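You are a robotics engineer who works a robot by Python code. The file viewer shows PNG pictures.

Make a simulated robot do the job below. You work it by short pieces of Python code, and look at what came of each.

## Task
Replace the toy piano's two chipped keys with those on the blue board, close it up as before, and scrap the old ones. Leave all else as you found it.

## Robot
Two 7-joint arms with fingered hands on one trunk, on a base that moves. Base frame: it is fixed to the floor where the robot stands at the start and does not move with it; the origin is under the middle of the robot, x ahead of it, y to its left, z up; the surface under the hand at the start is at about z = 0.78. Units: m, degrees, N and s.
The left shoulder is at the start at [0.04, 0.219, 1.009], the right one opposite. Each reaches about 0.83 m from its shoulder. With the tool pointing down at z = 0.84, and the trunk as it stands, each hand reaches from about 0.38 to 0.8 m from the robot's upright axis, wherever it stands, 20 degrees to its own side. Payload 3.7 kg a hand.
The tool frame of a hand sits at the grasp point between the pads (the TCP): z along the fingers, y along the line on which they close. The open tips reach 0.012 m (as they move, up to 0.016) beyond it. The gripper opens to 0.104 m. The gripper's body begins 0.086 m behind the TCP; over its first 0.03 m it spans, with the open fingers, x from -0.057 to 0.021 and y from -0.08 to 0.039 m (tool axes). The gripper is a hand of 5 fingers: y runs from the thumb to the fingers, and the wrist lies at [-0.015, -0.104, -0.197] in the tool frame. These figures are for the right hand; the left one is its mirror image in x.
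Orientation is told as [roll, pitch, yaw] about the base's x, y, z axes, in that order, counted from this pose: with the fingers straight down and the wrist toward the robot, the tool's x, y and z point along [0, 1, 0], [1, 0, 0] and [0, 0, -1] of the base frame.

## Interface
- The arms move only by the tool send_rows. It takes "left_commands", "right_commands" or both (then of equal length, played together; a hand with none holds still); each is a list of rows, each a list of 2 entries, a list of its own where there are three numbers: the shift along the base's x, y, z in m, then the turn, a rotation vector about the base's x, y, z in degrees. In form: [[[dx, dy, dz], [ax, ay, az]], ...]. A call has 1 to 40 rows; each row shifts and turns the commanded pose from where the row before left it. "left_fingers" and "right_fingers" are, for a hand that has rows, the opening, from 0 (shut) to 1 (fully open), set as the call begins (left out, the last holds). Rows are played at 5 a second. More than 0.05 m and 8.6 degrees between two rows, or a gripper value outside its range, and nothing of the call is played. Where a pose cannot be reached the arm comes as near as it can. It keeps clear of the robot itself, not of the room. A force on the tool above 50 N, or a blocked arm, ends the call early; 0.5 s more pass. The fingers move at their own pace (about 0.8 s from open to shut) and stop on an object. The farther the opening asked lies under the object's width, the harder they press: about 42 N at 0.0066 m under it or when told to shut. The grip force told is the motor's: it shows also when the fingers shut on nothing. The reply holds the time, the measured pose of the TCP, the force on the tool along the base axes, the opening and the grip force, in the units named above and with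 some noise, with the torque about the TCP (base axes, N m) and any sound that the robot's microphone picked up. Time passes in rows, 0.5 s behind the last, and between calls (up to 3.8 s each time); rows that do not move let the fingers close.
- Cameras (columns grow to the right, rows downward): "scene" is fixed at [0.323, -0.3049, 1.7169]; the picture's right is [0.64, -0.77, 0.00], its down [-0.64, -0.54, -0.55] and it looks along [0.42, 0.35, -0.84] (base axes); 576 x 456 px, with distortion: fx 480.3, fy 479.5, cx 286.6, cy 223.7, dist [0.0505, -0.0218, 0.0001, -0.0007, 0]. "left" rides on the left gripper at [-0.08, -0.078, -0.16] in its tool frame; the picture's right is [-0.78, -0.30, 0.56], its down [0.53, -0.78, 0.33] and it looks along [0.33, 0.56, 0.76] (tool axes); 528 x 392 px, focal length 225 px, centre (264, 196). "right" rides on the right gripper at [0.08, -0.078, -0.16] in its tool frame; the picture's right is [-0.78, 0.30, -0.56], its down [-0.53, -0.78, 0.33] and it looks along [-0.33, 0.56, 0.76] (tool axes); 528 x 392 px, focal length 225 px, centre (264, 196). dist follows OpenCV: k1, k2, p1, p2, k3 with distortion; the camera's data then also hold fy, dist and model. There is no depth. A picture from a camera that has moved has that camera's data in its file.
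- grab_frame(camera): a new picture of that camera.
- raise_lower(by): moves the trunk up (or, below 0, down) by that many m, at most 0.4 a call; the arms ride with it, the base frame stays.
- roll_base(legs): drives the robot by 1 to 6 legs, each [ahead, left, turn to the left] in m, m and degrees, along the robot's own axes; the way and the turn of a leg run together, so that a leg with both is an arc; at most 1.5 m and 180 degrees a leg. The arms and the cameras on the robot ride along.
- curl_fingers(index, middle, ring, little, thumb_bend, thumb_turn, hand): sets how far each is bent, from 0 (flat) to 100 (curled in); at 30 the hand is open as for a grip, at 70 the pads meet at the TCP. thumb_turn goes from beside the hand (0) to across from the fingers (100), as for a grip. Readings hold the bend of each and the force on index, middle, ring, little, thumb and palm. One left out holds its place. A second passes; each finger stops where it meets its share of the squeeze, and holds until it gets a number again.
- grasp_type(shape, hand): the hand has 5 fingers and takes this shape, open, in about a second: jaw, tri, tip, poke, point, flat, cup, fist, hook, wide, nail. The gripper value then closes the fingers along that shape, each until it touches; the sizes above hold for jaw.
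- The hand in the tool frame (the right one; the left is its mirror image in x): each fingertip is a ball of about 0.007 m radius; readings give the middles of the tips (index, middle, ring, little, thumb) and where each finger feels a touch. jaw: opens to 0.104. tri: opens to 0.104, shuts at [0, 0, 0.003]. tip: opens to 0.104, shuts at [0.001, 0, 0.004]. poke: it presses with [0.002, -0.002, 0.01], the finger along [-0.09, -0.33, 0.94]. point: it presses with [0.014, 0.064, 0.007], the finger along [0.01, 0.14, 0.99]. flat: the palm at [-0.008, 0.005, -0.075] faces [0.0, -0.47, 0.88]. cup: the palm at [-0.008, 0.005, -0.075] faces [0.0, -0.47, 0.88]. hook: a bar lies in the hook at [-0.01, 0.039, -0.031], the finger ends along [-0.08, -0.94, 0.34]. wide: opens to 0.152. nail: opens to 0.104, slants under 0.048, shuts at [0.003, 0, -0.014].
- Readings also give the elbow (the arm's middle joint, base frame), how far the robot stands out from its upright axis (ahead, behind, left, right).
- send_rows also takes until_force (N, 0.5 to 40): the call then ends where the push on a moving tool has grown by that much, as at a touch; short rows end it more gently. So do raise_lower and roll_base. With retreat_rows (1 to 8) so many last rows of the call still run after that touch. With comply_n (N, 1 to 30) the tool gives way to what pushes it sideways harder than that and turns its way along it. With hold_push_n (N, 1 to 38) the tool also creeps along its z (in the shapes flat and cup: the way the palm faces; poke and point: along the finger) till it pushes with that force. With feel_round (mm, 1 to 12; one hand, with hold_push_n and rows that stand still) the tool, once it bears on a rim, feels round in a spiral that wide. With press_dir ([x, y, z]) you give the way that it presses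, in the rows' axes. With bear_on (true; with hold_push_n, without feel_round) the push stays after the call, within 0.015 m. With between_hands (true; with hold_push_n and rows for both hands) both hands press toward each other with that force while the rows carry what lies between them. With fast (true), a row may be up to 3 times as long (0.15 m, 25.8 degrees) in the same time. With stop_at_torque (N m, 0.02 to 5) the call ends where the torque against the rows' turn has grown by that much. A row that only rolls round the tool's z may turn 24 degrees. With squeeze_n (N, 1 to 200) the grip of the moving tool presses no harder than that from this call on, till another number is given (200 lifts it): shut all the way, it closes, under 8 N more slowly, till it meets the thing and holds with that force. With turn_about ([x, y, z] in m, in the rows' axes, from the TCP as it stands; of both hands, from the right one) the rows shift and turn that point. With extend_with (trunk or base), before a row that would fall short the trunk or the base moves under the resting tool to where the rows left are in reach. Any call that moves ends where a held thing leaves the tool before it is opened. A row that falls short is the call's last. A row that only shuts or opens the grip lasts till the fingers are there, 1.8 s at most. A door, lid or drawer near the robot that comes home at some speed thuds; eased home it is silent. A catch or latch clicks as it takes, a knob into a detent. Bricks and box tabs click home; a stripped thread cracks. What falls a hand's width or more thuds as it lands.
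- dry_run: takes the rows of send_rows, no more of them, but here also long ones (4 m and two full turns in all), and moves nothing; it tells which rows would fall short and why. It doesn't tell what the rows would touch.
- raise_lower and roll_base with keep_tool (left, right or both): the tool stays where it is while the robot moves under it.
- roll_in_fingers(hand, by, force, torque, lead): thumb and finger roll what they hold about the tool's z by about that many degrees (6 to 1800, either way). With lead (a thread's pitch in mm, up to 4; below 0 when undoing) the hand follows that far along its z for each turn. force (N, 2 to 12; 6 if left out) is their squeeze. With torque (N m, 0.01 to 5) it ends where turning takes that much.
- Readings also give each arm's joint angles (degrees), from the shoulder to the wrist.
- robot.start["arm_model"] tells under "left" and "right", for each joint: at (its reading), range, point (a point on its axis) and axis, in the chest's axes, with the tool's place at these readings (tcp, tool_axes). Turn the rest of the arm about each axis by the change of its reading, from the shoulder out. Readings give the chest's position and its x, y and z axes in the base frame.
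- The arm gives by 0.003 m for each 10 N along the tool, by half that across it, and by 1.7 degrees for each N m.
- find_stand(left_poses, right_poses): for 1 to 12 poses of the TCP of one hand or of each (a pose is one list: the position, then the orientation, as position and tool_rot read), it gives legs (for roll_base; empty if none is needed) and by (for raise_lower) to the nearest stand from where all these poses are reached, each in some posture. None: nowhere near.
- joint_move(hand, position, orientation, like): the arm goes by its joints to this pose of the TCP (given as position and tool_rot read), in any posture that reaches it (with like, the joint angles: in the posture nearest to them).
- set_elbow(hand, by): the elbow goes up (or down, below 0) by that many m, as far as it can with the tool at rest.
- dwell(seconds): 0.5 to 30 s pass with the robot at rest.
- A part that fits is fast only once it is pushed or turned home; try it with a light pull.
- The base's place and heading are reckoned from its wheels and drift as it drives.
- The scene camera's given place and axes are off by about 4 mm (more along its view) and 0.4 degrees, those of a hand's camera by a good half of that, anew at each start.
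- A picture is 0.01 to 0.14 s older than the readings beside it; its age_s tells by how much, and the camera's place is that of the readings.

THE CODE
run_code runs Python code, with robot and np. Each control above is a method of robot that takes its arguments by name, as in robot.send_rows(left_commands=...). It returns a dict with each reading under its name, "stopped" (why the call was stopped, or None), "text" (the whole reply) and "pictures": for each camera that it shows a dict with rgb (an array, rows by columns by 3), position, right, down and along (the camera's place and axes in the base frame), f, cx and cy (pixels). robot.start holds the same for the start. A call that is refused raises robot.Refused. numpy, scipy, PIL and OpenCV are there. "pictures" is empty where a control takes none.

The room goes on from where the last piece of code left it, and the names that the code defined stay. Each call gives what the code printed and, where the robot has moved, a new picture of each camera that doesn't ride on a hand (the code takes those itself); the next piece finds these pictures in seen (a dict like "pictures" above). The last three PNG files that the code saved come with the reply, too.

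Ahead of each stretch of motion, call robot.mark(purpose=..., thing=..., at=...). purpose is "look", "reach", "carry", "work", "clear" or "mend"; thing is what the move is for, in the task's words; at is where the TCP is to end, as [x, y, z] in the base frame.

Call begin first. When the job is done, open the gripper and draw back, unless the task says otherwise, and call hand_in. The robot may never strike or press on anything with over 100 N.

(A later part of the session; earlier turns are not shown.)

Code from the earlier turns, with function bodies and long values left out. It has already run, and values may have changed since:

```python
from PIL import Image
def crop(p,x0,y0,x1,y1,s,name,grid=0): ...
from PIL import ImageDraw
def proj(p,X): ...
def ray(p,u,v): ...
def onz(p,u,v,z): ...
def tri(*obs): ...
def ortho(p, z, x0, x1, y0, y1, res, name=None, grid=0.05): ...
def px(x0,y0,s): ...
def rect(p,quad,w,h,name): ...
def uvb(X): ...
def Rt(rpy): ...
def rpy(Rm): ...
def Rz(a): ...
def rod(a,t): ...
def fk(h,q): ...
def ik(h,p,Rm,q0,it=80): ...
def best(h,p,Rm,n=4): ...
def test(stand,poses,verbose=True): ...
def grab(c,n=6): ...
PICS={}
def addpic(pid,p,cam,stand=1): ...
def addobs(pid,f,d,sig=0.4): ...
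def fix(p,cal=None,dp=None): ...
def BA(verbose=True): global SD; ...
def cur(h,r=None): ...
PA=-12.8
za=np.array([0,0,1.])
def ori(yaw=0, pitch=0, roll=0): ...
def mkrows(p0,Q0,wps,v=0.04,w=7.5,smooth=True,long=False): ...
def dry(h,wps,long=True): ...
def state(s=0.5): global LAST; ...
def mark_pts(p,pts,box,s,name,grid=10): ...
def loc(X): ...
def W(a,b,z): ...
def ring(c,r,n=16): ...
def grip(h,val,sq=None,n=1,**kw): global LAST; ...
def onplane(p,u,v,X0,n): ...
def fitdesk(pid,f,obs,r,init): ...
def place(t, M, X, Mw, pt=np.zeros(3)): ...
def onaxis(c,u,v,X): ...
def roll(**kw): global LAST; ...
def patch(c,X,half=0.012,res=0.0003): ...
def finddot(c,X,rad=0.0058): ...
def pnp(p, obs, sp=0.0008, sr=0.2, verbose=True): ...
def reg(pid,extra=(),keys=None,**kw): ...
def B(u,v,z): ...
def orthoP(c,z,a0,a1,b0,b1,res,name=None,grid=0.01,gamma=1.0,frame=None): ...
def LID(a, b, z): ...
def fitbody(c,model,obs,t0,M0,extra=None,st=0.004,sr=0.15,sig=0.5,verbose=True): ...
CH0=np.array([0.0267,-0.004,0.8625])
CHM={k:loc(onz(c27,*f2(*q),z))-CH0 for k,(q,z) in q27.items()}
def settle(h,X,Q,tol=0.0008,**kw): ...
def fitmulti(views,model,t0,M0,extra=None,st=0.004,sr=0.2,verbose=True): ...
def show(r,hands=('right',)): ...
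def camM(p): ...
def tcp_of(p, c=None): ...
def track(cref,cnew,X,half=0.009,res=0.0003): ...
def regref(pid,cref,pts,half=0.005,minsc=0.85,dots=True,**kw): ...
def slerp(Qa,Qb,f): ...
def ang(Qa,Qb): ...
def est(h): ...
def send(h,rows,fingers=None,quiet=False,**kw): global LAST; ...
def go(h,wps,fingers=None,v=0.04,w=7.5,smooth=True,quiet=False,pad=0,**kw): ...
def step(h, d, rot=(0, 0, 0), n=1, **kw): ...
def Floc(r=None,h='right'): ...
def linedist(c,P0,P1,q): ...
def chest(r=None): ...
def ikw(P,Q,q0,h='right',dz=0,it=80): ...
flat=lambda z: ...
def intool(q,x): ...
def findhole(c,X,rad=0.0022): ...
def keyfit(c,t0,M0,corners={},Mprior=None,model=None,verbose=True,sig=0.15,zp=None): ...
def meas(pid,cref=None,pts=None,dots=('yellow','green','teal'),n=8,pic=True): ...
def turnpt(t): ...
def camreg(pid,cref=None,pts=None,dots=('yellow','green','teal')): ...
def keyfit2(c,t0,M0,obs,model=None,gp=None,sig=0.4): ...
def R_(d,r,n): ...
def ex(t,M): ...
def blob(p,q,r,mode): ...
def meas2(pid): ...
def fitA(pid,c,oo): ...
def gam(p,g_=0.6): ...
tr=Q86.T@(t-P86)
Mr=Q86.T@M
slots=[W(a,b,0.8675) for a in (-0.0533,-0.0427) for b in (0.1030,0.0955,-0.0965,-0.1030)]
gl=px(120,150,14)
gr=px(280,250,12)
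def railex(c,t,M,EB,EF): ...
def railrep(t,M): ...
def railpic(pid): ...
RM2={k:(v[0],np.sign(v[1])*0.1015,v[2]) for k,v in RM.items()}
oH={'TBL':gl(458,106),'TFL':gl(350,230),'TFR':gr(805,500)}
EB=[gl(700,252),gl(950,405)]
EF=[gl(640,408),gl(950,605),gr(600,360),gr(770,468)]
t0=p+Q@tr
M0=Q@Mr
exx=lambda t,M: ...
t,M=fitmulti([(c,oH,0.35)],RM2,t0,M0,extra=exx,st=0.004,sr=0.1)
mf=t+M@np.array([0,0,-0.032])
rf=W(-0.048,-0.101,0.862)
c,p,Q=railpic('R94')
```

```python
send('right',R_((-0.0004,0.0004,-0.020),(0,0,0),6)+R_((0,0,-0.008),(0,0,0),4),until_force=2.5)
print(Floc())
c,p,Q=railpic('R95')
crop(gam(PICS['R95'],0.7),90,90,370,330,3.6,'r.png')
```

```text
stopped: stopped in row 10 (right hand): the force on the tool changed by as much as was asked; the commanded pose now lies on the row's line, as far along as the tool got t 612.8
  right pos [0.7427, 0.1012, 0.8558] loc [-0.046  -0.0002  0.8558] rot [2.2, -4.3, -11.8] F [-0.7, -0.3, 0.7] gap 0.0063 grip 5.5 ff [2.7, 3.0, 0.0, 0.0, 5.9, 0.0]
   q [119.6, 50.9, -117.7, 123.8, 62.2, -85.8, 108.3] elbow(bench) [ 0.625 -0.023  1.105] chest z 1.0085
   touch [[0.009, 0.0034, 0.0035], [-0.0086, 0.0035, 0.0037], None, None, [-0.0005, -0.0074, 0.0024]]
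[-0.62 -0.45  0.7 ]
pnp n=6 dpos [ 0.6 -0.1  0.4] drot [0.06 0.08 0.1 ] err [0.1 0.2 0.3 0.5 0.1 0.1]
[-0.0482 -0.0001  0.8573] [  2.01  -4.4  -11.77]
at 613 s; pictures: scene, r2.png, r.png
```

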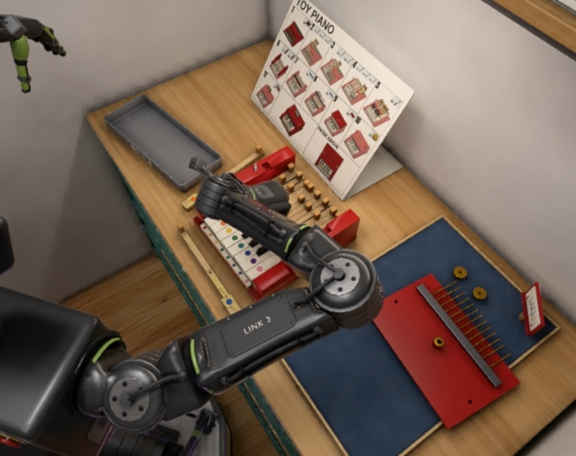

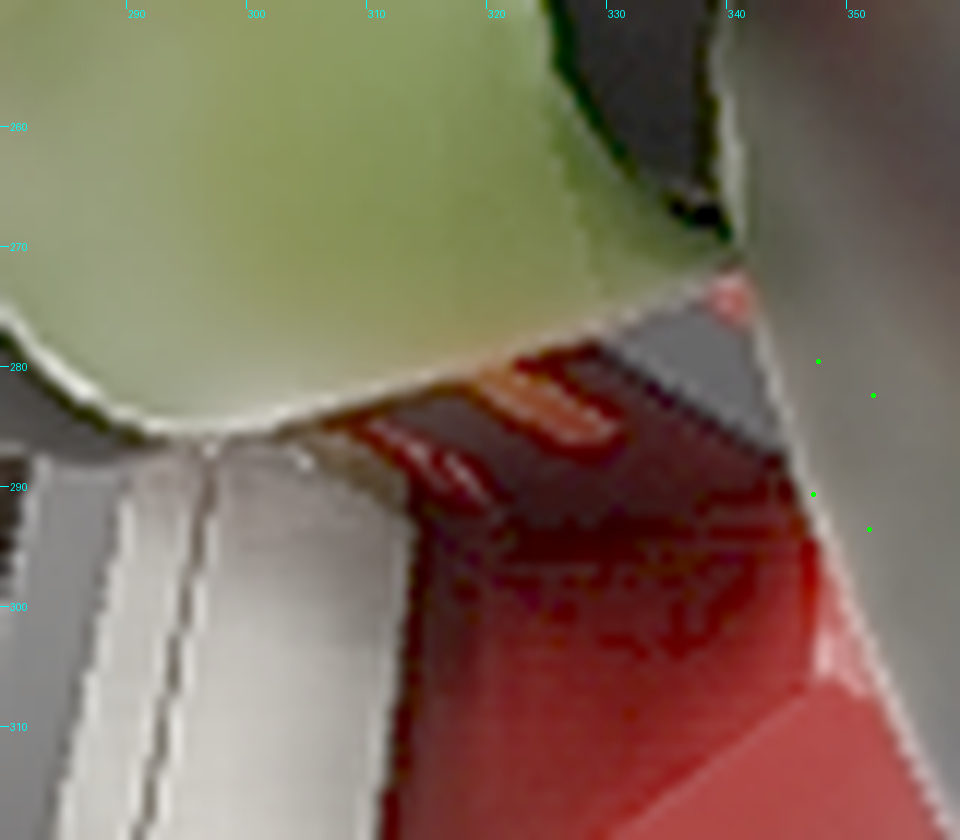

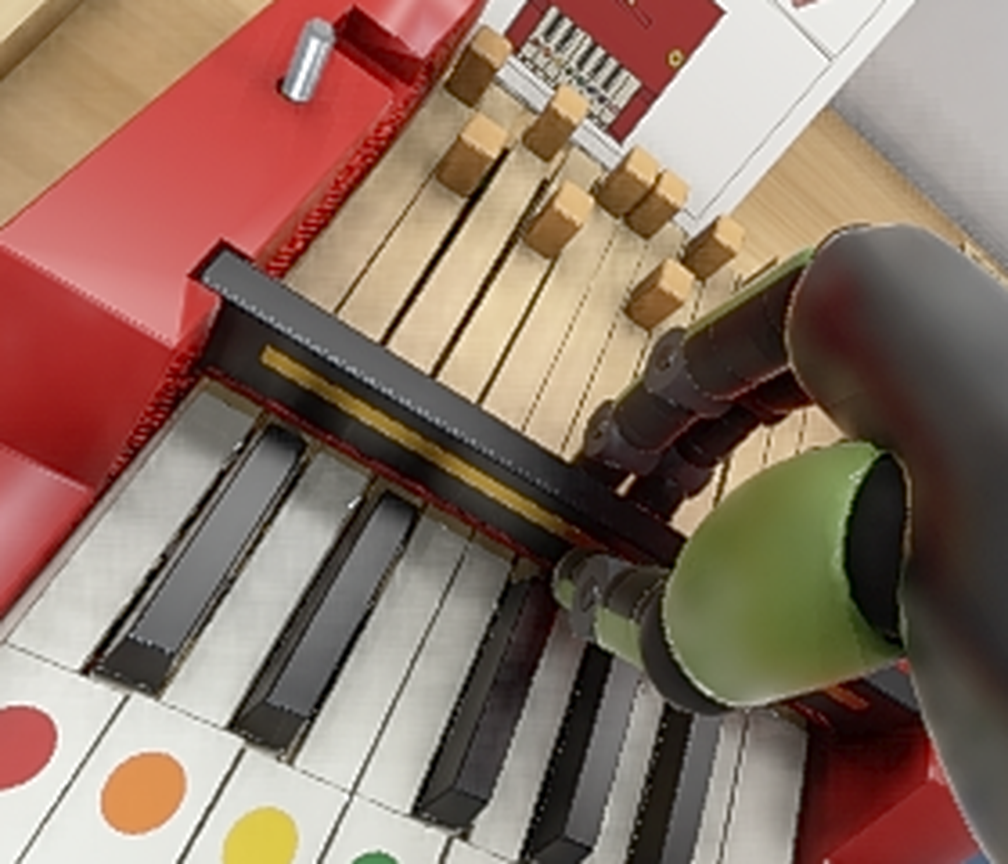

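```python
pt,Qt=cur('right')
robot.mark(purpose='clear',thing='key rail',at=list(pt+[0,0,0.05]))
grip('right',0.22,n=2)
pr=grab('right',6); addpic('R96',pr,'right')
print(CHM, CH0)
p_=PICS['S88']
crop(gam(p_,0.8),405,270,525,400,8,'s.png',grid=10)
crop(gam(PICS['R84'],0.8),180,90,320,210,7,'r.png',grid=10)
crop(gam(pr,0.7),90,90,370,330,3.6,'r2.png')
```

```text
stopped: None t 614.2
  right pos [0.7427, 0.101, 0.8555] loc [-0.046  -0.0004  0.8555] rot [2.2, -4.3, -11.8] F [-0.12, 0.03, 0.36] gap 0.0238 grip 0.1 ff [0.0, 0.0, 0.0, 0.0, 0.0, 0.1]
   q [119.5, 50.9, -117.7, 123.8, 62.2, -85.8, 108.3] elbow(bench) [ 0.624 -0.018  1.108] chest z 1.0085
   tips [[0.0088, 0.0194, 0.0039], [-0.0079, 0.0188, 0.0036], [-0.0244, -0.0067, -0.0562], [-0.0363, -0.008, -0.0626], [0.0, -0.0203, 0.0023]]
{'BL': array([0.0079, 0.1195, 0.0045]), 'FL': array([-0.0068,  0.119 ,  0.0045]), 't0': array([ 0.0761,  0.0909, -0.0015]), 't4': array([ 0.0712,  0.0355, -0.0015]), 't5': array([ 0.0699,  0.0209, -0.0015]), 't6': array([ 0.0693,  0.0075, -0.0015])} [ 0.0267 -0.004   0.8625]
at 614 s; pictures: scene, s.png, r.png, r2.png
```

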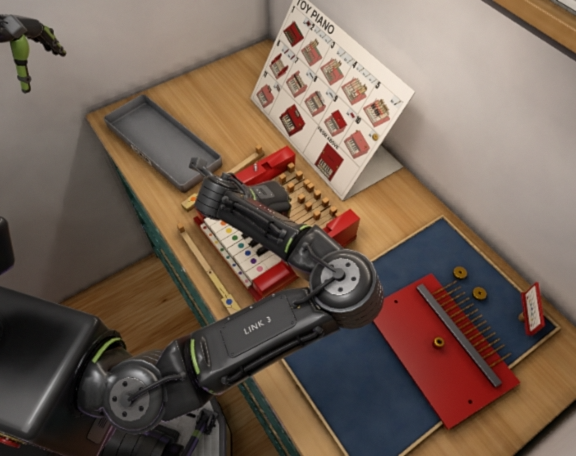

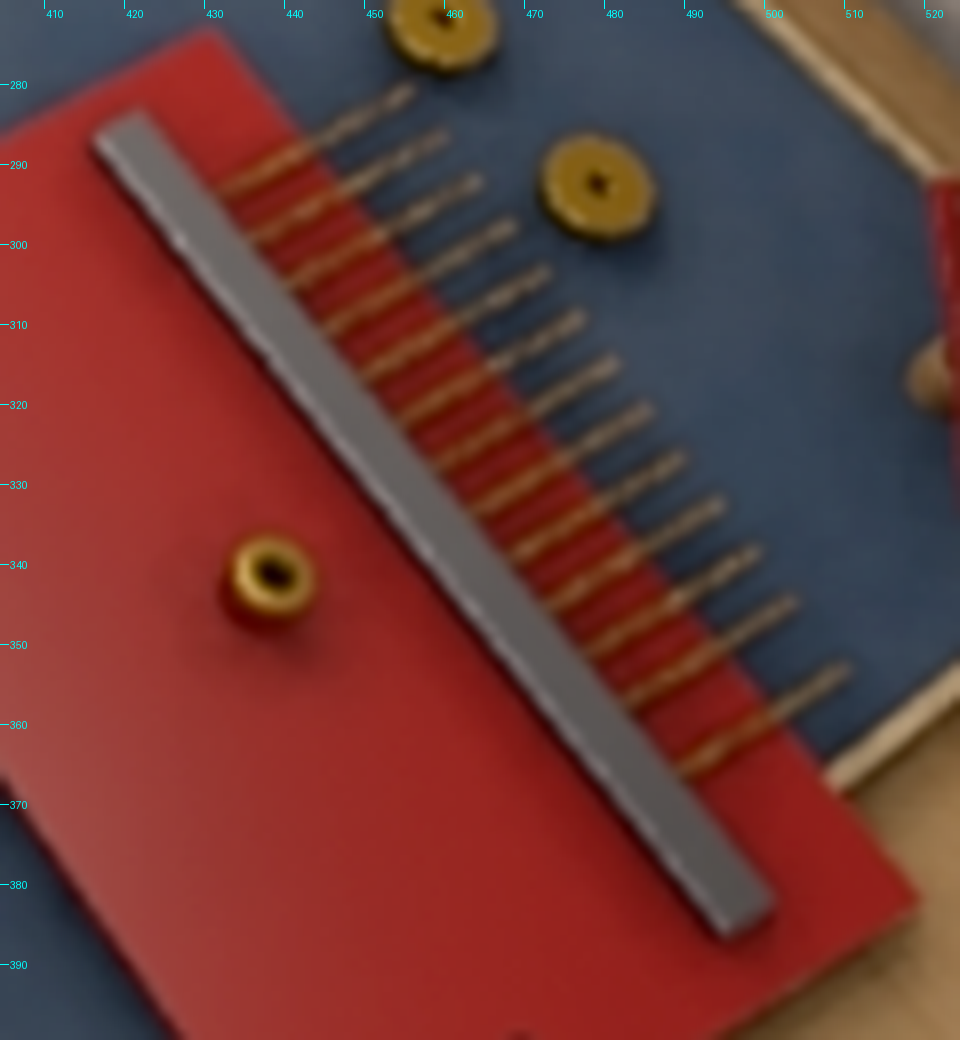

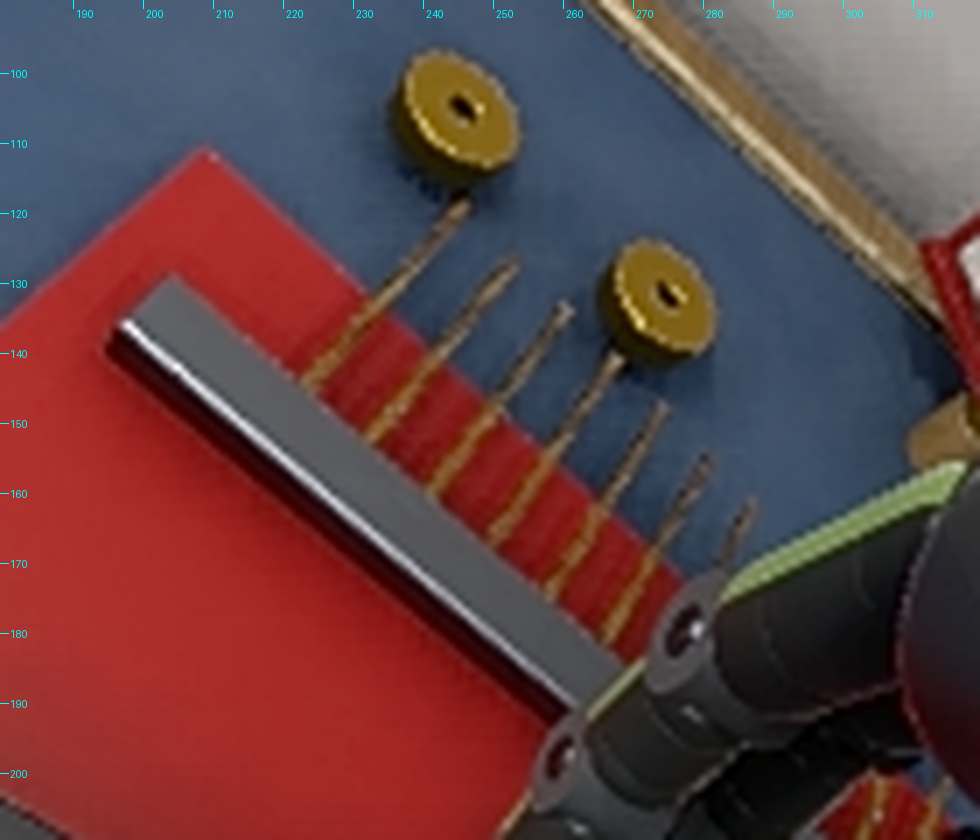

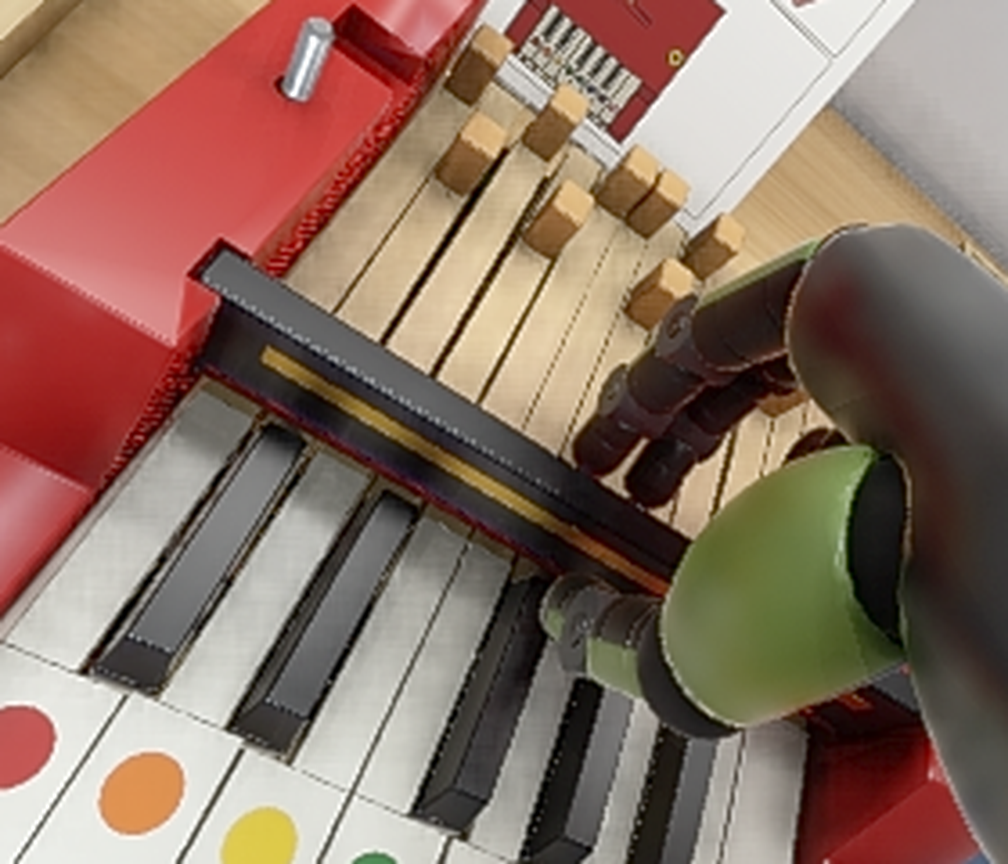

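```python
gs=px(405,270,8); gr=px(180,90,7); cS=fix(PICS['S88']); cH=fix(PICS['R84'])
CM={'BL':(0.007,0.114,0),'FL':(-0.007,0.114,0),'BR':(0.007,-0.114,0),'FR':(-0.007,-0.114,0),'FLb':(-0.007,0.114,-0.012)}
oS={'BL':gs(143,106),'FL':gs(91,138),'BR':gs(779,906),'FR':gs(725,941)}
oH={'BL':gr(172,273),'FL':gr(116,323),'FLb':gr(104,350)}
tC,MC=fitmulti([(cS,oS,0.3),(cH,oH,0.5)],CM,np.array([0.799,-0.338,0.807]),Rz(PA-9),extra=lambda t,M:np.r_[M[2,:2]/0.003,(t[2]-0.8075)/0.001],st=0.01,sr=0.2)
print(tC)
for i,q in enumerate([(416,88),(450,133),(484,179),(518,224),(552,270),(586,315),(620,361),(654,407),(688,455),(724,502),(761,550),(798,600),(852,666)]): print(i,(MC.T@(onz(cS,*gs(*q),tC[2]-0.006)-tC)).round(4))
for i,q in enumerate([(470,195),(518,255),(571,303),(625,350),(666,401),(710,452),(753,498)]): print(i,(MC.T@(onz(cH,*gr(*q),tC[2]-0.006)-tC)).round(4))
print('post',(MC.T@(np.array([0.7579,-0.3226,0.815])-tC)).round(4))
for k in PICS:
    if k[0]=='R' and k[1:3].isdigit() and 26<=int(k[1:3])<=37:
        P,Q_=tcp_of(PICS[k]); print(k,loc(P).round(4),rpy(Q_).round(1))
```

```text
res/sig [-1.5  2.8  2.2 -0.5 -3.9 -2.8 -0.6 -4.7  1.3  0.8  3.7 -0.1  0.1  3.3  0.2 -0.   0.2  0.  -0.   0.2  0.1  0.5  1.2] 
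 origin [ 0.1079 -0.4157  0.8087] rot [ 0.08 -0.02 -7.16] sd [0.8 0.3 1.1] [0.2 0.2 0.2]
[ 0.8008 -0.3382  0.8087]
0 [ 0.0776  0.0861 -0.0061]
1 [ 0.0767  0.0717 -0.0061]
2 [ 0.0755  0.0574 -0.0061]
3 [ 0.0746  0.0435 -0.0061]
4 [ 0.0735  0.0297 -0.0061]
5 [ 0.0726  0.0162 -0.006 ]
6 [ 0.0715  0.0027 -0.006 ]
7 [ 0.0704 -0.0106 -0.006 ]
8 [ 0.069  -0.0241 -0.006 ]
9 [ 0.0682 -0.0374 -0.006 ]
10 [ 0.0675 -0.0509 -0.006 ]
11 [ 0.0664 -0.0645 -0.0059]
12 [ 0.066  -0.0827 -0.0059]
0 [ 0.0793  0.0869 -0.0062]
1 [ 0.0761  0.0723 -0.0061]
2 [ 0.0766  0.0582 -0.0061]
3 [ 0.0776  0.0436 -0.0061]
4 [ 0.0749  0.0305 -0.0061]
5 [ 0.0728  0.0167 -0.0061]
6 [ 0.0716  0.0034 -0.006 ]
post [-0.0456  0.      0.0063]
R26 [ 0.0242 -0.0029  0.869 ] [  0.2   0.  -12.6]
R27 [ 0.0248 -0.0043  0.8668] [  0.1   0.1 -12.5]
R28 [ 0.025  -0.0051  0.9024] [ -0.2  -0.2 -12.5]
R29 [ 0.1017 -0.4188  0.833 ] [  4.8  -0.2 -21.7]
R30 [ 0.1032 -0.4187  0.8113] [  5.1   0.4 -21.7]
R31 [ 0.1031 -0.4184  0.811 ] [  5.1   0.4 -21.7]
R32 [ 0.103  -0.4198  0.8267] [  5.1   0.2 -21.6]
R33 [-0.0464 -0.0005  0.9036] [ -0.3   0.  -12.5]
R34 [-0.0486 -0.0017  0.8645] [ -0.   -0.2 -12.6]
R35 [-0.0504 -0.0015  0.9152] [  0.2   0.  -13. ]
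R36 [ 0.0188 -0.3913  0.8355] [ -0.1   0.2 -21. ]
R37 [ 0.0173 -0.3923  0.8604] [ -0.1  -0.1 -21.6]
at 614 s; pictures: none, as the robot has not moved
```

```python
for k,q in oS.items(): print(k,(MC.T@(onz(cS,*q,0.8075)-tC)).round(4))
for k,q in oH.items(): print(k,(MC.T@(onz(cH,*q,0.8075 if k!='FLb' else 0.7955)-tC)).round(4))
ims=[]
for pid in ['R26','R27','R28','R30']:
    im=Image.fromarray(gam(PICS[pid],0.7)['rgb']).crop((120,120,320,290)).resize((600,510),Image.LANCZOS); ImageDraw.Draw(im).text((4,4),pid,fill=(0,255,255)); ims.append(im)
S=Image.new('RGB',(1200,1020))
for i,im in enumerate(ims): S.paste(im,((i%2)*600,(i//2)*510))
S.save('m.png')
```

```text
BL [ 0.0097  0.1154 -0.0013]
FL [-0.0077  0.1147 -0.0013]
BR [ 0.0083 -0.1161 -0.001 ]
FR [-0.008 -0.116 -0.001]
BL [ 0.008   0.115  -0.0013]
FL [-0.0077  0.1155 -0.0013]
FLb [-0.0042  0.1154 -0.0133]
at 614 s; pictures: m.png
```

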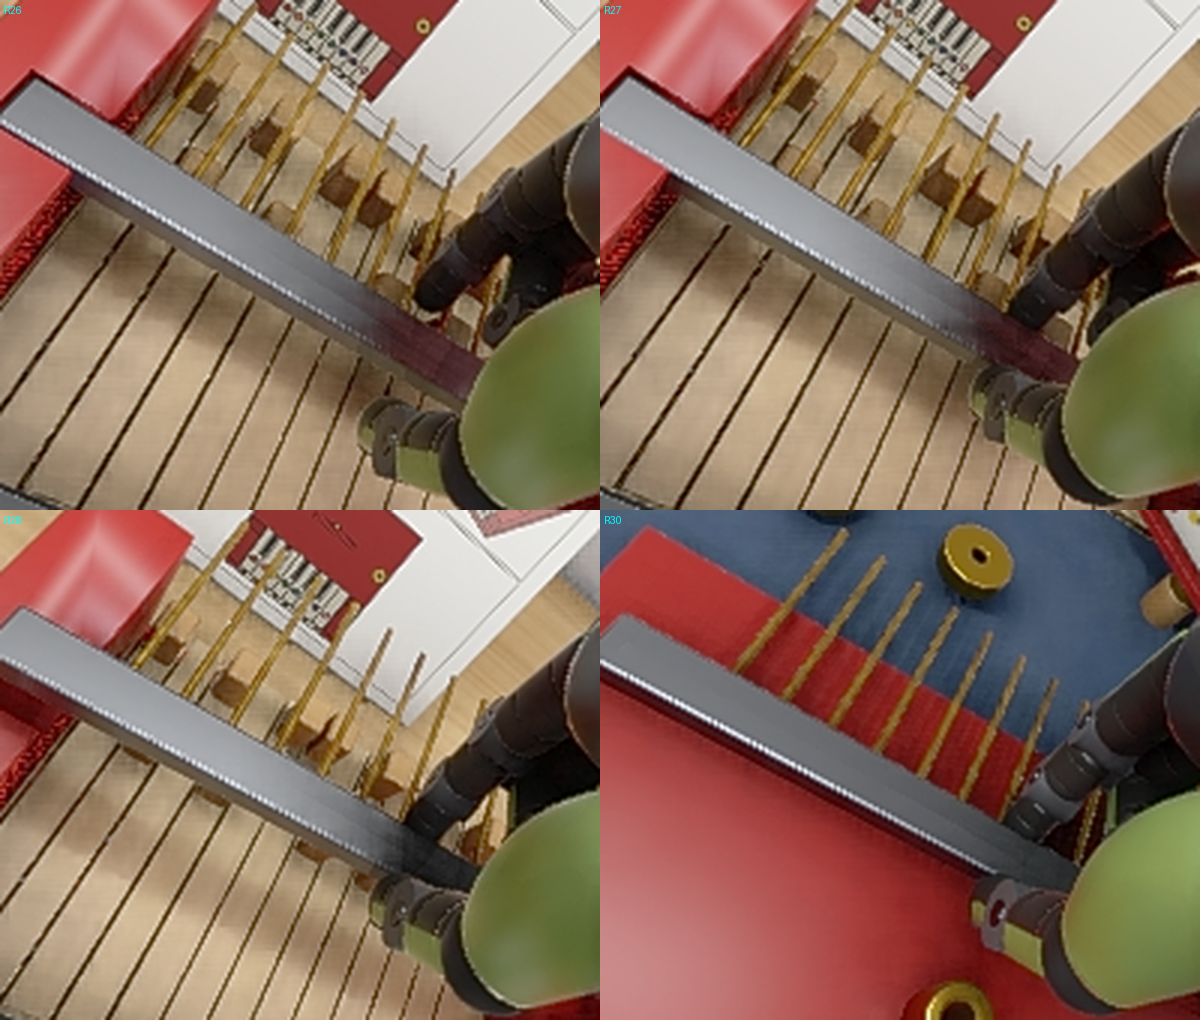

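```python
CM={'BL':(0.0077,0.1153,0),'FL':(-0.0077,0.1153,0),'BR':(0.0077,-0.1153,0),'FR':(-0.0077,-0.1153,0)}
for i,(a,b) in enumerate([(0.0776,0.0864),(0.0764,0.072),(0.0755,0.0578),(0.0746,0.0436),(0.0735,0.030),(0.0726,0.0164),(0.0715,0.003)]): CM['t%d'%i]=(a,b,-0.006)
oH2={k:v for k,v in oH.items() if k!='FLb'}
tC,MC=fitmulti([(cS,oS,0.3),(cH,oH2,0.5)],CM,tC,MC,extra=lambda t,M:np.r_[M[2,:2]/0.003,(t[2]-0.8075)/0.001],st=0.01,sr=0.2)
yC=np.degrees(np.arctan2(MC[1,0],MC[0,0]))-PA; print(tC,yC)
Gc=tC+MC@np.array([-0.0018,-0.0042,0]); Qc=ori(yC,0)
pt,Qt=cur('right')
go('right',[(pt+[0,0,0.03],None,0.018),(W(-0.03,-0.03,0.93),ori(0,0),0.03)],quiet=True)
robot.mark(purpose='reach',thing='chime bar',at=list(Gc))
LAST=robot.grasp_type(shape='tip',hand='right')
wps=[(Gc+[-0.01,0.05,0.11],Qc),(Gc+[0,0,0.055],Qc,0.03),(Gc+[0,0,0.024],Qc,0.015)]
go('right',wps,fingers=0.245,pad=1)
pr=grab('right',8); addpic('R97',pr,'right'); cr=fix(PICS['R97'])
mark_pts(gam(cr,0.7),[tC+MC@np.array(CM[k]) for k in CM],(110,110,320,290),4.8,'r.png',grid=10)
print(LAST['right_fingertips'])
```

```text
res/sig [-1.4  1.8  0.6 -0.6 -1.2 -0.3  0.2 -0.9  0.4 -0.1  1.5  0.3  0.  -0.1 -0.1 -0.   0.  -0.   0.1 -0.   0. ] 
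 origin [ 0.1082 -0.4162  0.8075] rot [-0.   -0.01 -7.24] sd [0.6 0.3 0.9] [0.2 0.2 0.2]
[ 0.8009 -0.3387  0.8075] -7.2352836117287005
stopped: None t 620.6
  right pos [0.7974, -0.3398, 0.8323] loc [ 0.105  -0.4181  0.8323] rot [-0.1, -0.1, -20.1] F [-0.3, -0.3, 1.1] gap 0.0256 grip 0.1 ff [0.0, 0.0, 0.1, 0.0, 0.1, 0.1]
   q [134.6, 105.8, -117.4, 90.8, 60.9, -73.2, 29.0] elbow(bench) [ 0.488 -0.221  0.954] chest z 1.0074
[[0.0004, 0.0204, 0.0041], [-0.008, -0.004, -0.0465], [-0.0244, -0.0067, -0.0562], [-0.038, -0.008, -0.0617], [-0.0002, -0.0204, 0.0029]]
at 621 s; pictures: scene, r.png
```

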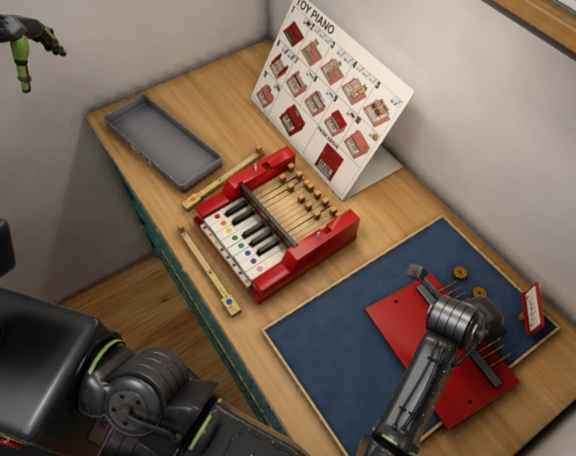

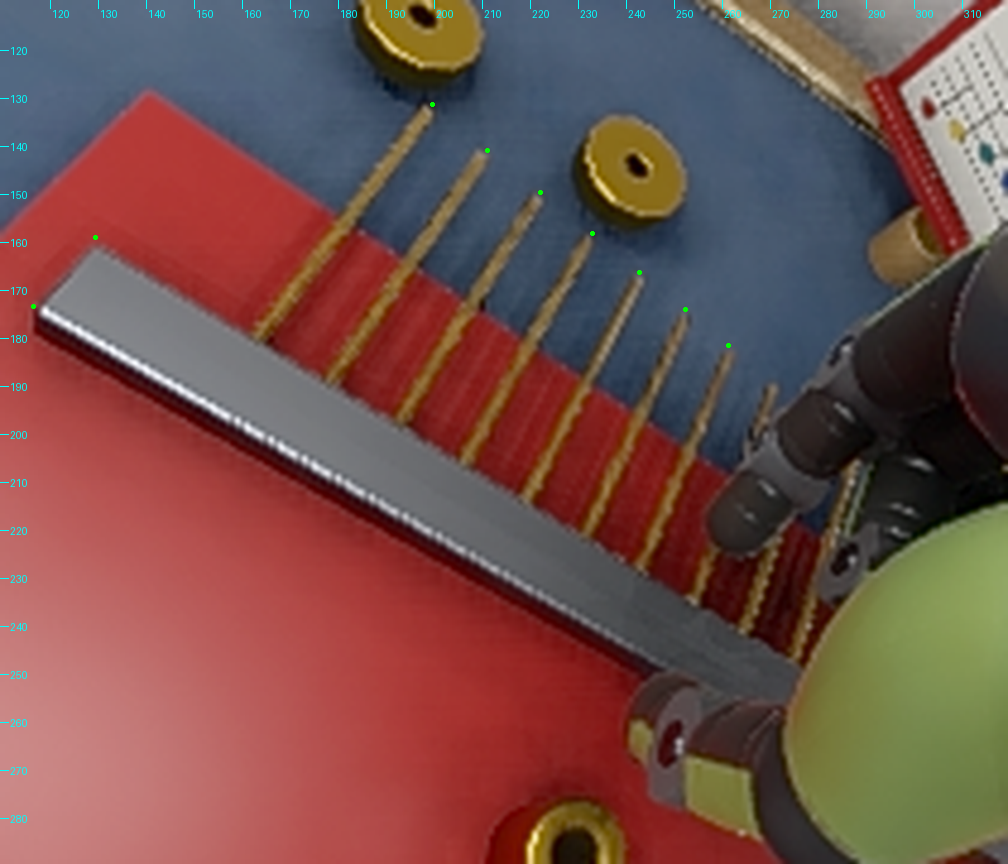

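```python
g=px(110,110,4.8)
oH={'BL':g(98,246),'FL':g(38,310),'t0':g(429,106),'t1':g(484,152),'t2':g(538,194),'t3':g(590,236),'t4':g(639,275),'t5':g(686,313),'t6':g(728,350)}
EFc=[g(200,400),g(450,541),g(640,655)]; EBc=[g(250,336),g(500,484),g(780,650)]
def chex(c,t,M,EB,EF):
    o=[linedist(c,t+M@np.array([0.0077,0.1,0]),t+M@np.array([0.0077,0,0]),q)/0.6 for q in EB]
    o+=[linedist(c,t+M@np.array([-0.0070,0.1,0]),t+M@np.array([-0.0070,0,0]),q)/0.6 for q in EF]
    return o
t,M=fitmulti([(cr,oH,0.5)],CM,tC,MC,extra=lambda t,M:np.r_[M[2,:2]/0.003,(t[2]-0.8075)/0.001,chex(cr,t,M,EBc,EFc)],st=0.003,sr=0.02)
tC2,MC2=t,M
P,Q_=tcp_of(PICS['R97']); Gc=t+M@np.array([-0.0018,-0.0042,-0.0005]); d=Gc-P; print(d)
rows=[[[float(x) for x in (np.r_[d[:2],0]*0.5-0.007*za)],[0,0,0]]]*2+[[[0,0,float((d[2]+0.014)/4)],[0,0,0]]]*4
send('right',rows,until_force=3)
pr=grab('right',8); addpic('R98',pr,'right'); cr=fix(PICS['R98']); P,Q_=tcp_of(PICS['R98']); print('tcp in bar',M.T@(P-t))
mark_pts(gam(cr,0.7),[t+M@np.array(CM[k]) for k in CM],(110,110,320,290),4.8,'r.png',grid=10)
crop(gam(PICS['R26'],0.7),110,110,320,290,4.8,'r2.png',grid=10)
```

```text
res/sig [-0.4 -1.  -1.   0.9  0.9  0.8  1.1  0.5  0.8  0.6  0.5  0.  -0.2 -0.2 -0.7 -0.9 -0.1 -1.5  0.  -0.2 -0.2  0.   0.1  0.3 -0.3  0.1 -0.7  0.2 -0.3
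 -0.8 -0.2 -0.4  1.5] 
 origin [ 0.1084 -0.4169  0.8068] rot [ 0.01  0.05 -6.92] sd [0.3 0.3 0.6] [0.2 0.2 0.2]
[ 0.0027 -0.003  -0.0267]
stopped: stopped in row 6 (right hand): the force on the tool changed by as much as was asked; the commanded pose now lies on the row's line, as far along as the tool got t 622.5
  right pos [0.7997, -0.344, 0.8139] loc [ 0.1082 -0.4217  0.8139] rot [-0.1, -0.2, -20.1] F [-0.2, 0.4, 2.0] gap 0.0256 grip 0.0 ff [1.8, 0.1, 0.0, 0.0, 0.0, 0.1]
   q [133.1, 106.1, -119.3, 90.0, 60.9, -69.5, 29.6] elbow(bench) [ 0.481 -0.224  0.951] chest z 1.0074
   touch [[-0.0055, 0.0213, 0.0112], None, None, None, None]
tcp in bar [-0.0019 -0.0049  0.0075]
at 622 s; pictures: scene, r.png, r2.png
```

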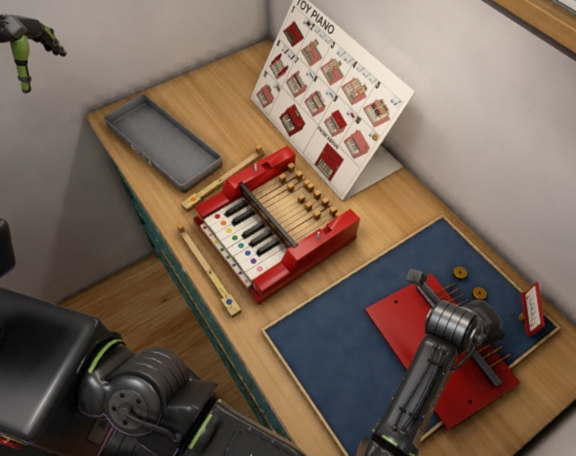

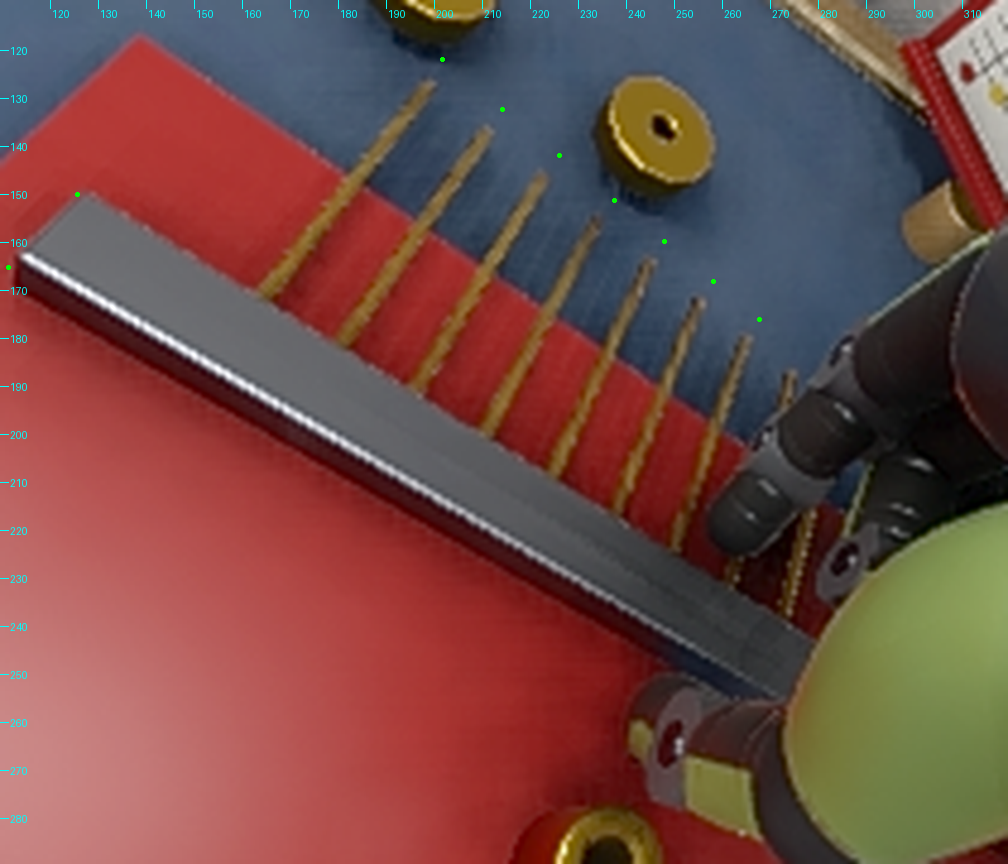

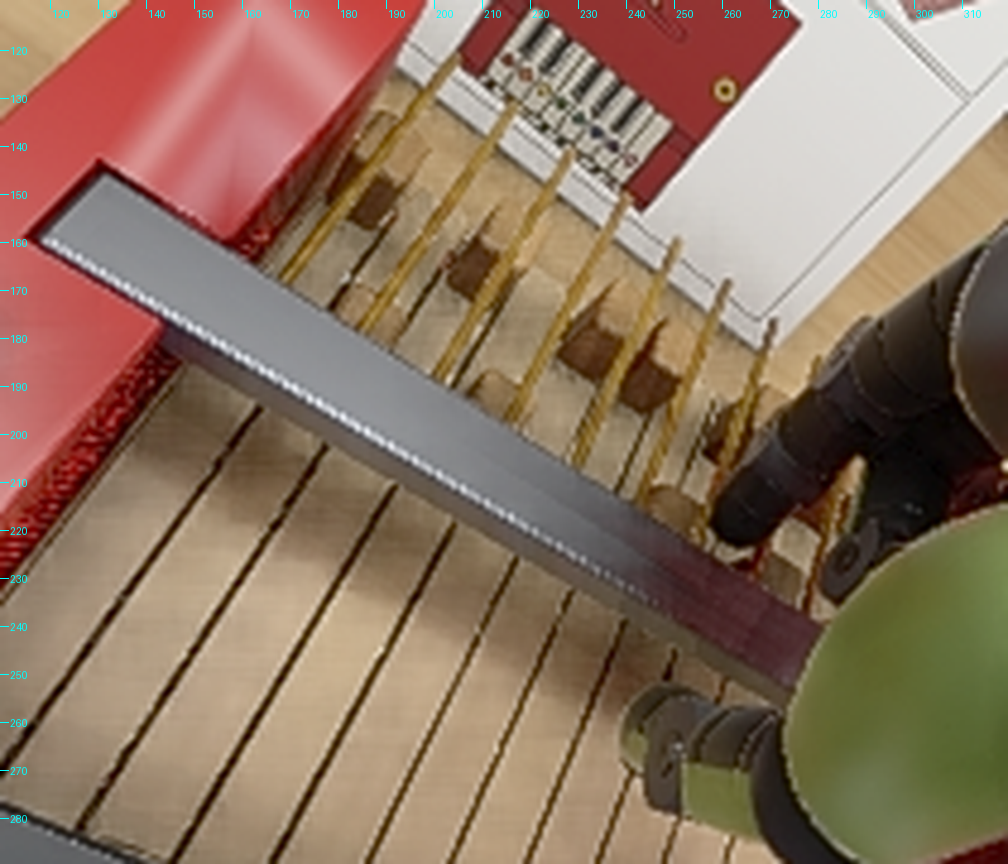

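```python
eb=MC2[:,1]
rows=[[[float(x) for x in (0.00085*eb+0.0007*za)],[0,0,0]]]*2+[[[0,0,-0.002],[0,0,0]]]*4
send('right',rows,until_force=3.5)
pr=grab('right',8); addpic('R99',pr,'right'); cr=fix(PICS['R99']); P,Q_=tcp_of(PICS['R99']); print('tcp in bar',MC2.T@(P-tC2))
mark_pts(gam(cr,0.7),[tC2+MC2@np.array(CM[k]) for k in CM],(110,110,320,290),4.8,'r.png',grid=10)
```

```text
stopped: stopped in row 6 (right hand): the force on the tool changed by as much as was asked; the commanded pose now lies on the row's line, as far along as the tool got t 624.4
  right pos [0.8008, -0.3428, 0.8111] loc [ 0.109  -0.4203  0.8111] rot [-0.1, -0.1, -20.1] F [1.3, 0.5, 2.4] gap 0.0264 grip 0.0 ff [1.4, 0.0, 0.1, 0.0, 0.7, 0.0]
   q [132.5, 106.0, -119.6, 90.0, 61.0, -68.9, 30.0] elbow(bench) [ 0.484 -0.23   0.953] chest z 1.0074
   touch [[-0.0027, 0.0194, 0.0078], None, None, None, [0.0036, -0.024, 0.0116]]
tcp in bar [-0.0021 -0.0035  0.0049]
at 624 s; pictures: scene, r.png
```

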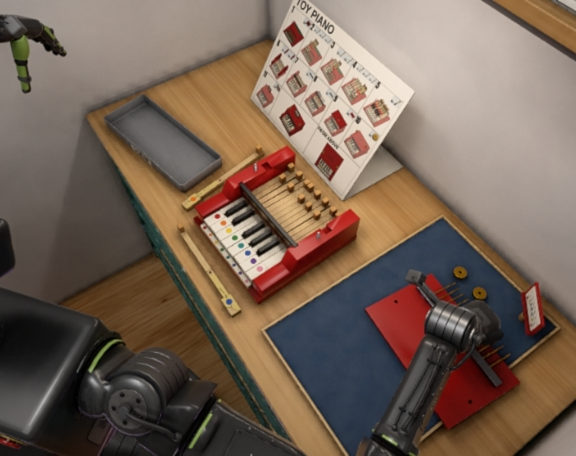

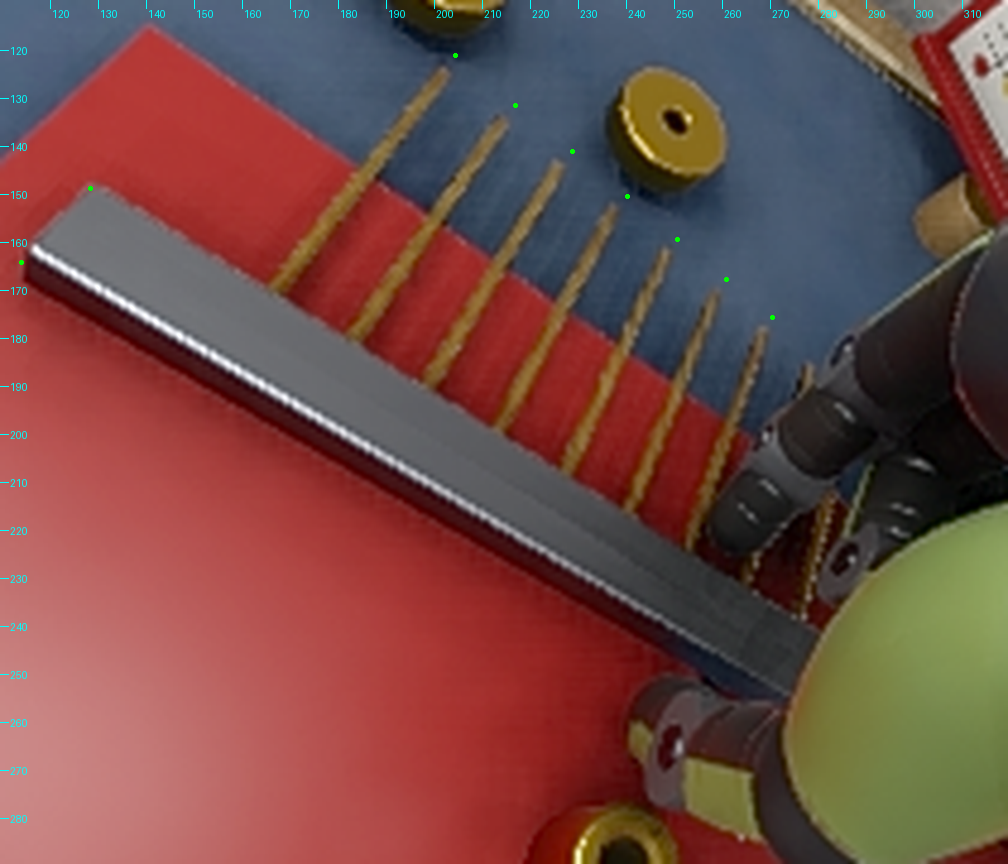

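```python
LAST=robot.send_rows(right_commands=[[[0,0,0.0008],[0,0,0]],[[0,0,0],[0,0,0]],[[0,0,0],[0,0,0]],[[0,0,0],[0,0,0]]],right_fingers=0.0,squeeze_n=18); show(LAST); print(LAST['right_fingertips'])
pr=grab('right',8); addpic('R100',pr,'right')
crop(gam(pr,0.7),110,110,320,290,4.8,'r.png',grid=10)
crop(gam(PICS['R27'],0.7),110,110,320,290,4.8,'r2.png',grid=10)
```

```text
stopped: None t 625.7
  right pos [0.8003, -0.3431, 0.8114] loc [ 0.1086 -0.4207  0.8114] rot [-0.1, -0.1, -20.2] F [0.29, 0.09, 0.89] gap 0.0106 grip 18.1 ff [18.4, 0.1, 0.0, 0.0, 17.1, 0.0]
   q [132.4, 106.1, -119.4, 90.1, 61.0, -69.0, 30.0] elbow(bench) [ 0.484 -0.23   0.953] chest z 1.0074
   touch [[0.0, 0.0077, 0.0037], None, None, None, [-0.001, -0.0093, 0.0024]]
[[0.0001, 0.0109, 0.004], [-0.0075, -0.0039, -0.0498], [-0.0256, -0.0071, -0.0577], [-0.0357, -0.0077, -0.0646], [0.0002, -0.013, 0.003]]
at 626 s; pictures: scene, r.png, r2.png
```

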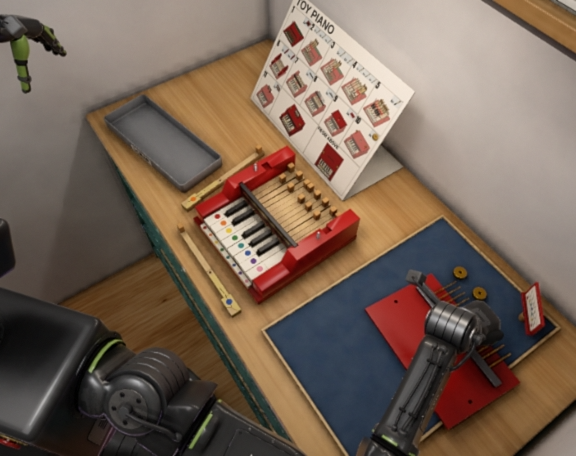

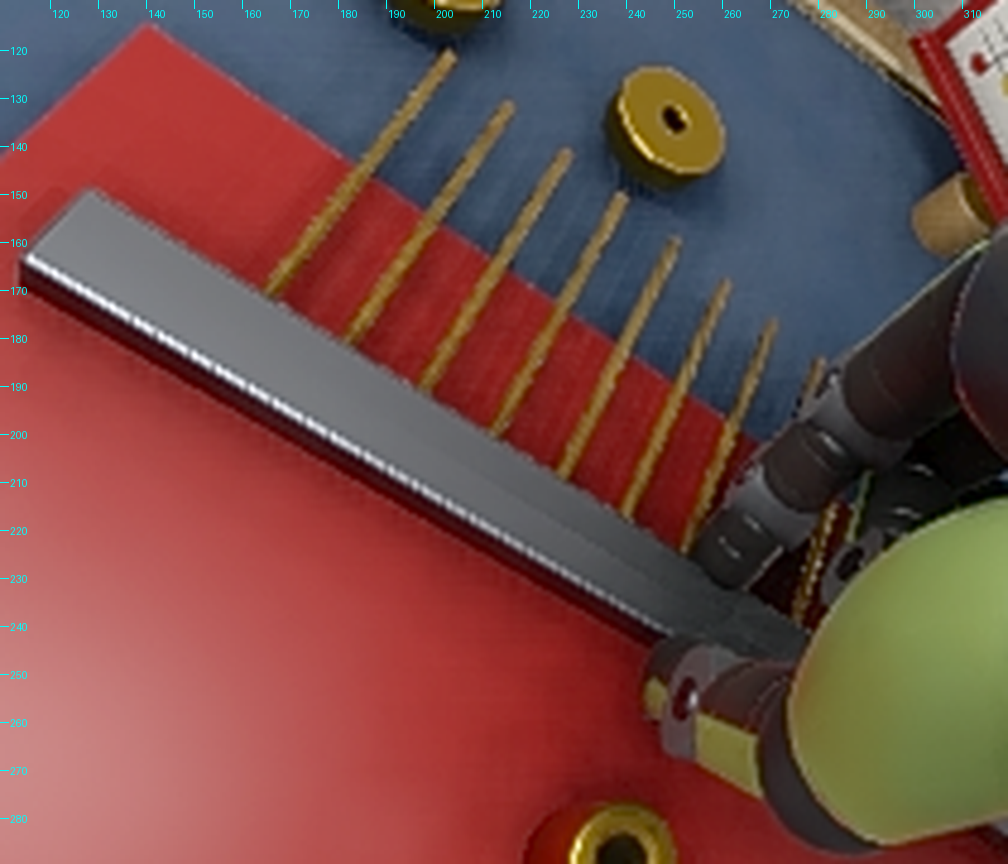

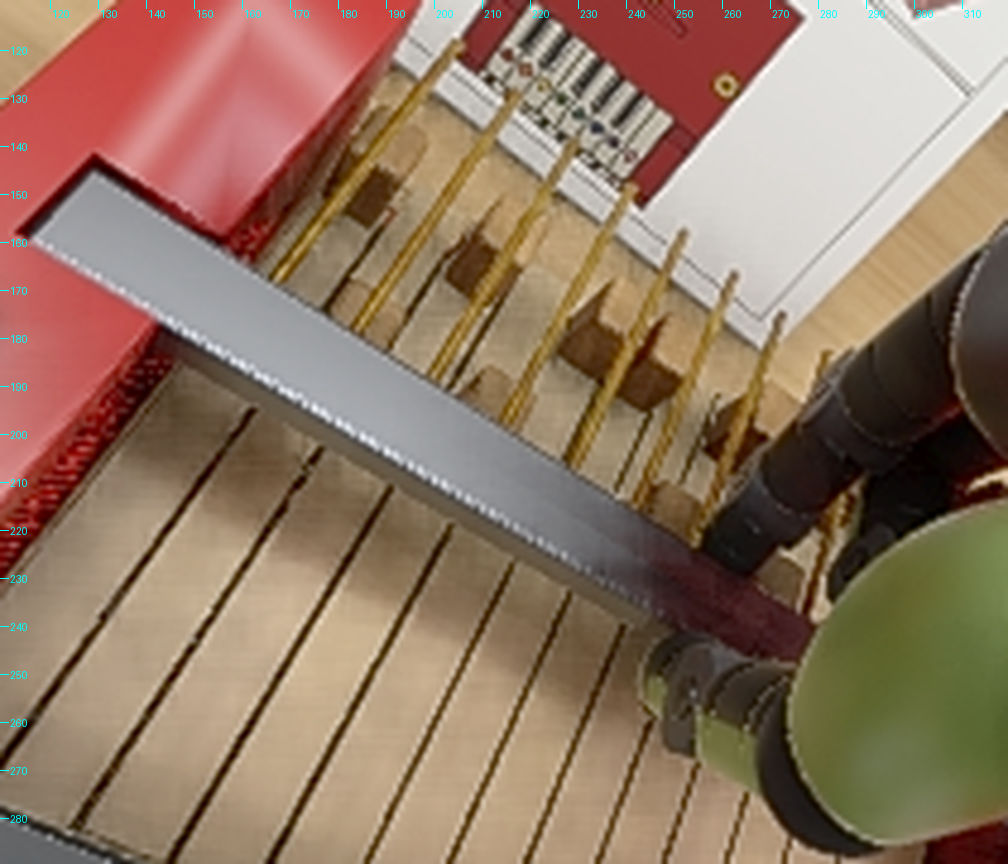

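```python
o27={'BL':g(96,166),'FL':g(30,236),'t0':g(461,41),'t1':g(521,88),'t2':g(580,138),'t3':g(635,185),'t4':g(684,230),'t5':g(735,272),'t6':g(781,313)}
E27=([g(280,281),g(500,420),g(690,545)],[g(200,338),g(400,457),g(600,578)])
o100={'BL':g(92,186),'FL':g(22,258),'t0':g(452,51),'t1':g(511,102),'t2':g(569,150),'t3':g(624,194),'t4':g(677,238),'t5':g(727,281),'t6':g(775,319)}
E100=([g(280,300),g(500,438),g(690,556)],[g(200,362),g(400,483),g(600,603)])
for pid,oo,E in (('R27',o27,E27),('R100',o100,E100)):
    c_=fix(PICS[pid]); P,Q_=tcp_of(PICS[pid])
    M0=Q_@np.array([[0,1,0],[1,0,0],[0,0,-1.]]); t0=P+M0@[0.002,0.004,0]
    t,M=fitmulti([(c_,oo,0.4)],CM,t0,M0,extra=lambda t,M:np.r_[M[2,1]/0.003,M[2,0]/0.02,chex(c_,t,M,*E)],st=0.005,sr=0.05)
    print(pid,'tcp in bar',(M.T@(P-t)).round(4),'z',t[2],P[2])
```

```text
res/sig [ 0.3 -0.5 -2.2  0.5  1.5  0.3  1.2  2.4  0.1  1.1 -0.1  0.4  0.5 -0.7 -0.7 -1.3 -0.6 -2.   0.3  0.1 -0.5  0.   0.1 -0.1  0.4 -0.2 -0.3 -0.6  0.6
  0.5  0.   0.2] 
 origin [0.0279 0.0004 0.8644] rot [ 0.06  0.24 -0.16] sd [0.4 0.2 0.9] [0.2 0.4 0.2]
R27 tcp in bar [-0.0032 -0.0047  0.0024] z 0.8643969326544165 0.8667812133505985
res/sig [-1.4 -0.2 -1.3  0.7  1.5  1.2  1.8  0.9  1.3  0.3  1.2  0.8 -0.2 -0.1 -0.9 -1.6 -1.9 -1.1  0.  -0.  -1.   0.1 -0.   0.1  0.3  0.  -1.1 -0.6 -0.5
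  0.8  2.1  3. ] 
 origin [ 0.1081 -0.4169  0.8069] rot [ 0.06 -0.02 -7.07] sd [0.4 0.3 1. ] [0.3 0.5 0.2]
R100 tcp in bar [-0.0022 -0.004   0.0052] z 0.8069044986320475 0.8120548272820083
at 626 s; pictures: none, as the robot has not moved
```

```python
robot.mark(purpose='carry',thing='chime bar',at=list(W(0.025,-0.004,0.869)))
pt,Qt=cur('right')
go('right',[(pt+[0,0,0.008],None,0.003),(pt+[0,0,0.022],None,0.007)],pad=2)
print(LAST['right_fingertips'])
pr=grab('right',8); addpic('R101',pr,'right')
crop(gam(pr,0.7),110,110,320,290,4.8,'r.png',grid=10)
crop(gam(PICS['R28'],0.7),110,110,320,290,4.8,'r2.png',grid=10)
```

```text
stopped: None t 627.4
  right pos [0.8004, -0.3419, 0.8338] loc [ 0.1084 -0.4195  0.8338] rot [-0.1, 0.0, -20.1] F [-0.08, 0.03, -2.88] gap 0.0098 grip 17.5 ff [17.7, 0.0, 0.0, 0.0, 16.6, 0.0]
   q [132.5, 104.8, -116.0, 89.7, 61.9, -72.5, 28.9] elbow(bench) [ 0.485 -0.224  0.96 ] chest z 1.0074
   touch [[0.0009, 0.0074, 0.0042], None, None, None, [0.0003, -0.0079, 0.0033]]
[[0.0001, 0.0109, 0.004], [-0.0079, -0.0015, -0.0594], [-0.0251, -0.005, -0.0647], [-0.0365, -0.0048, -0.0707], [0.0002, -0.013, 0.003]]
at 627 s; pictures: scene, r.png, r2.png
```

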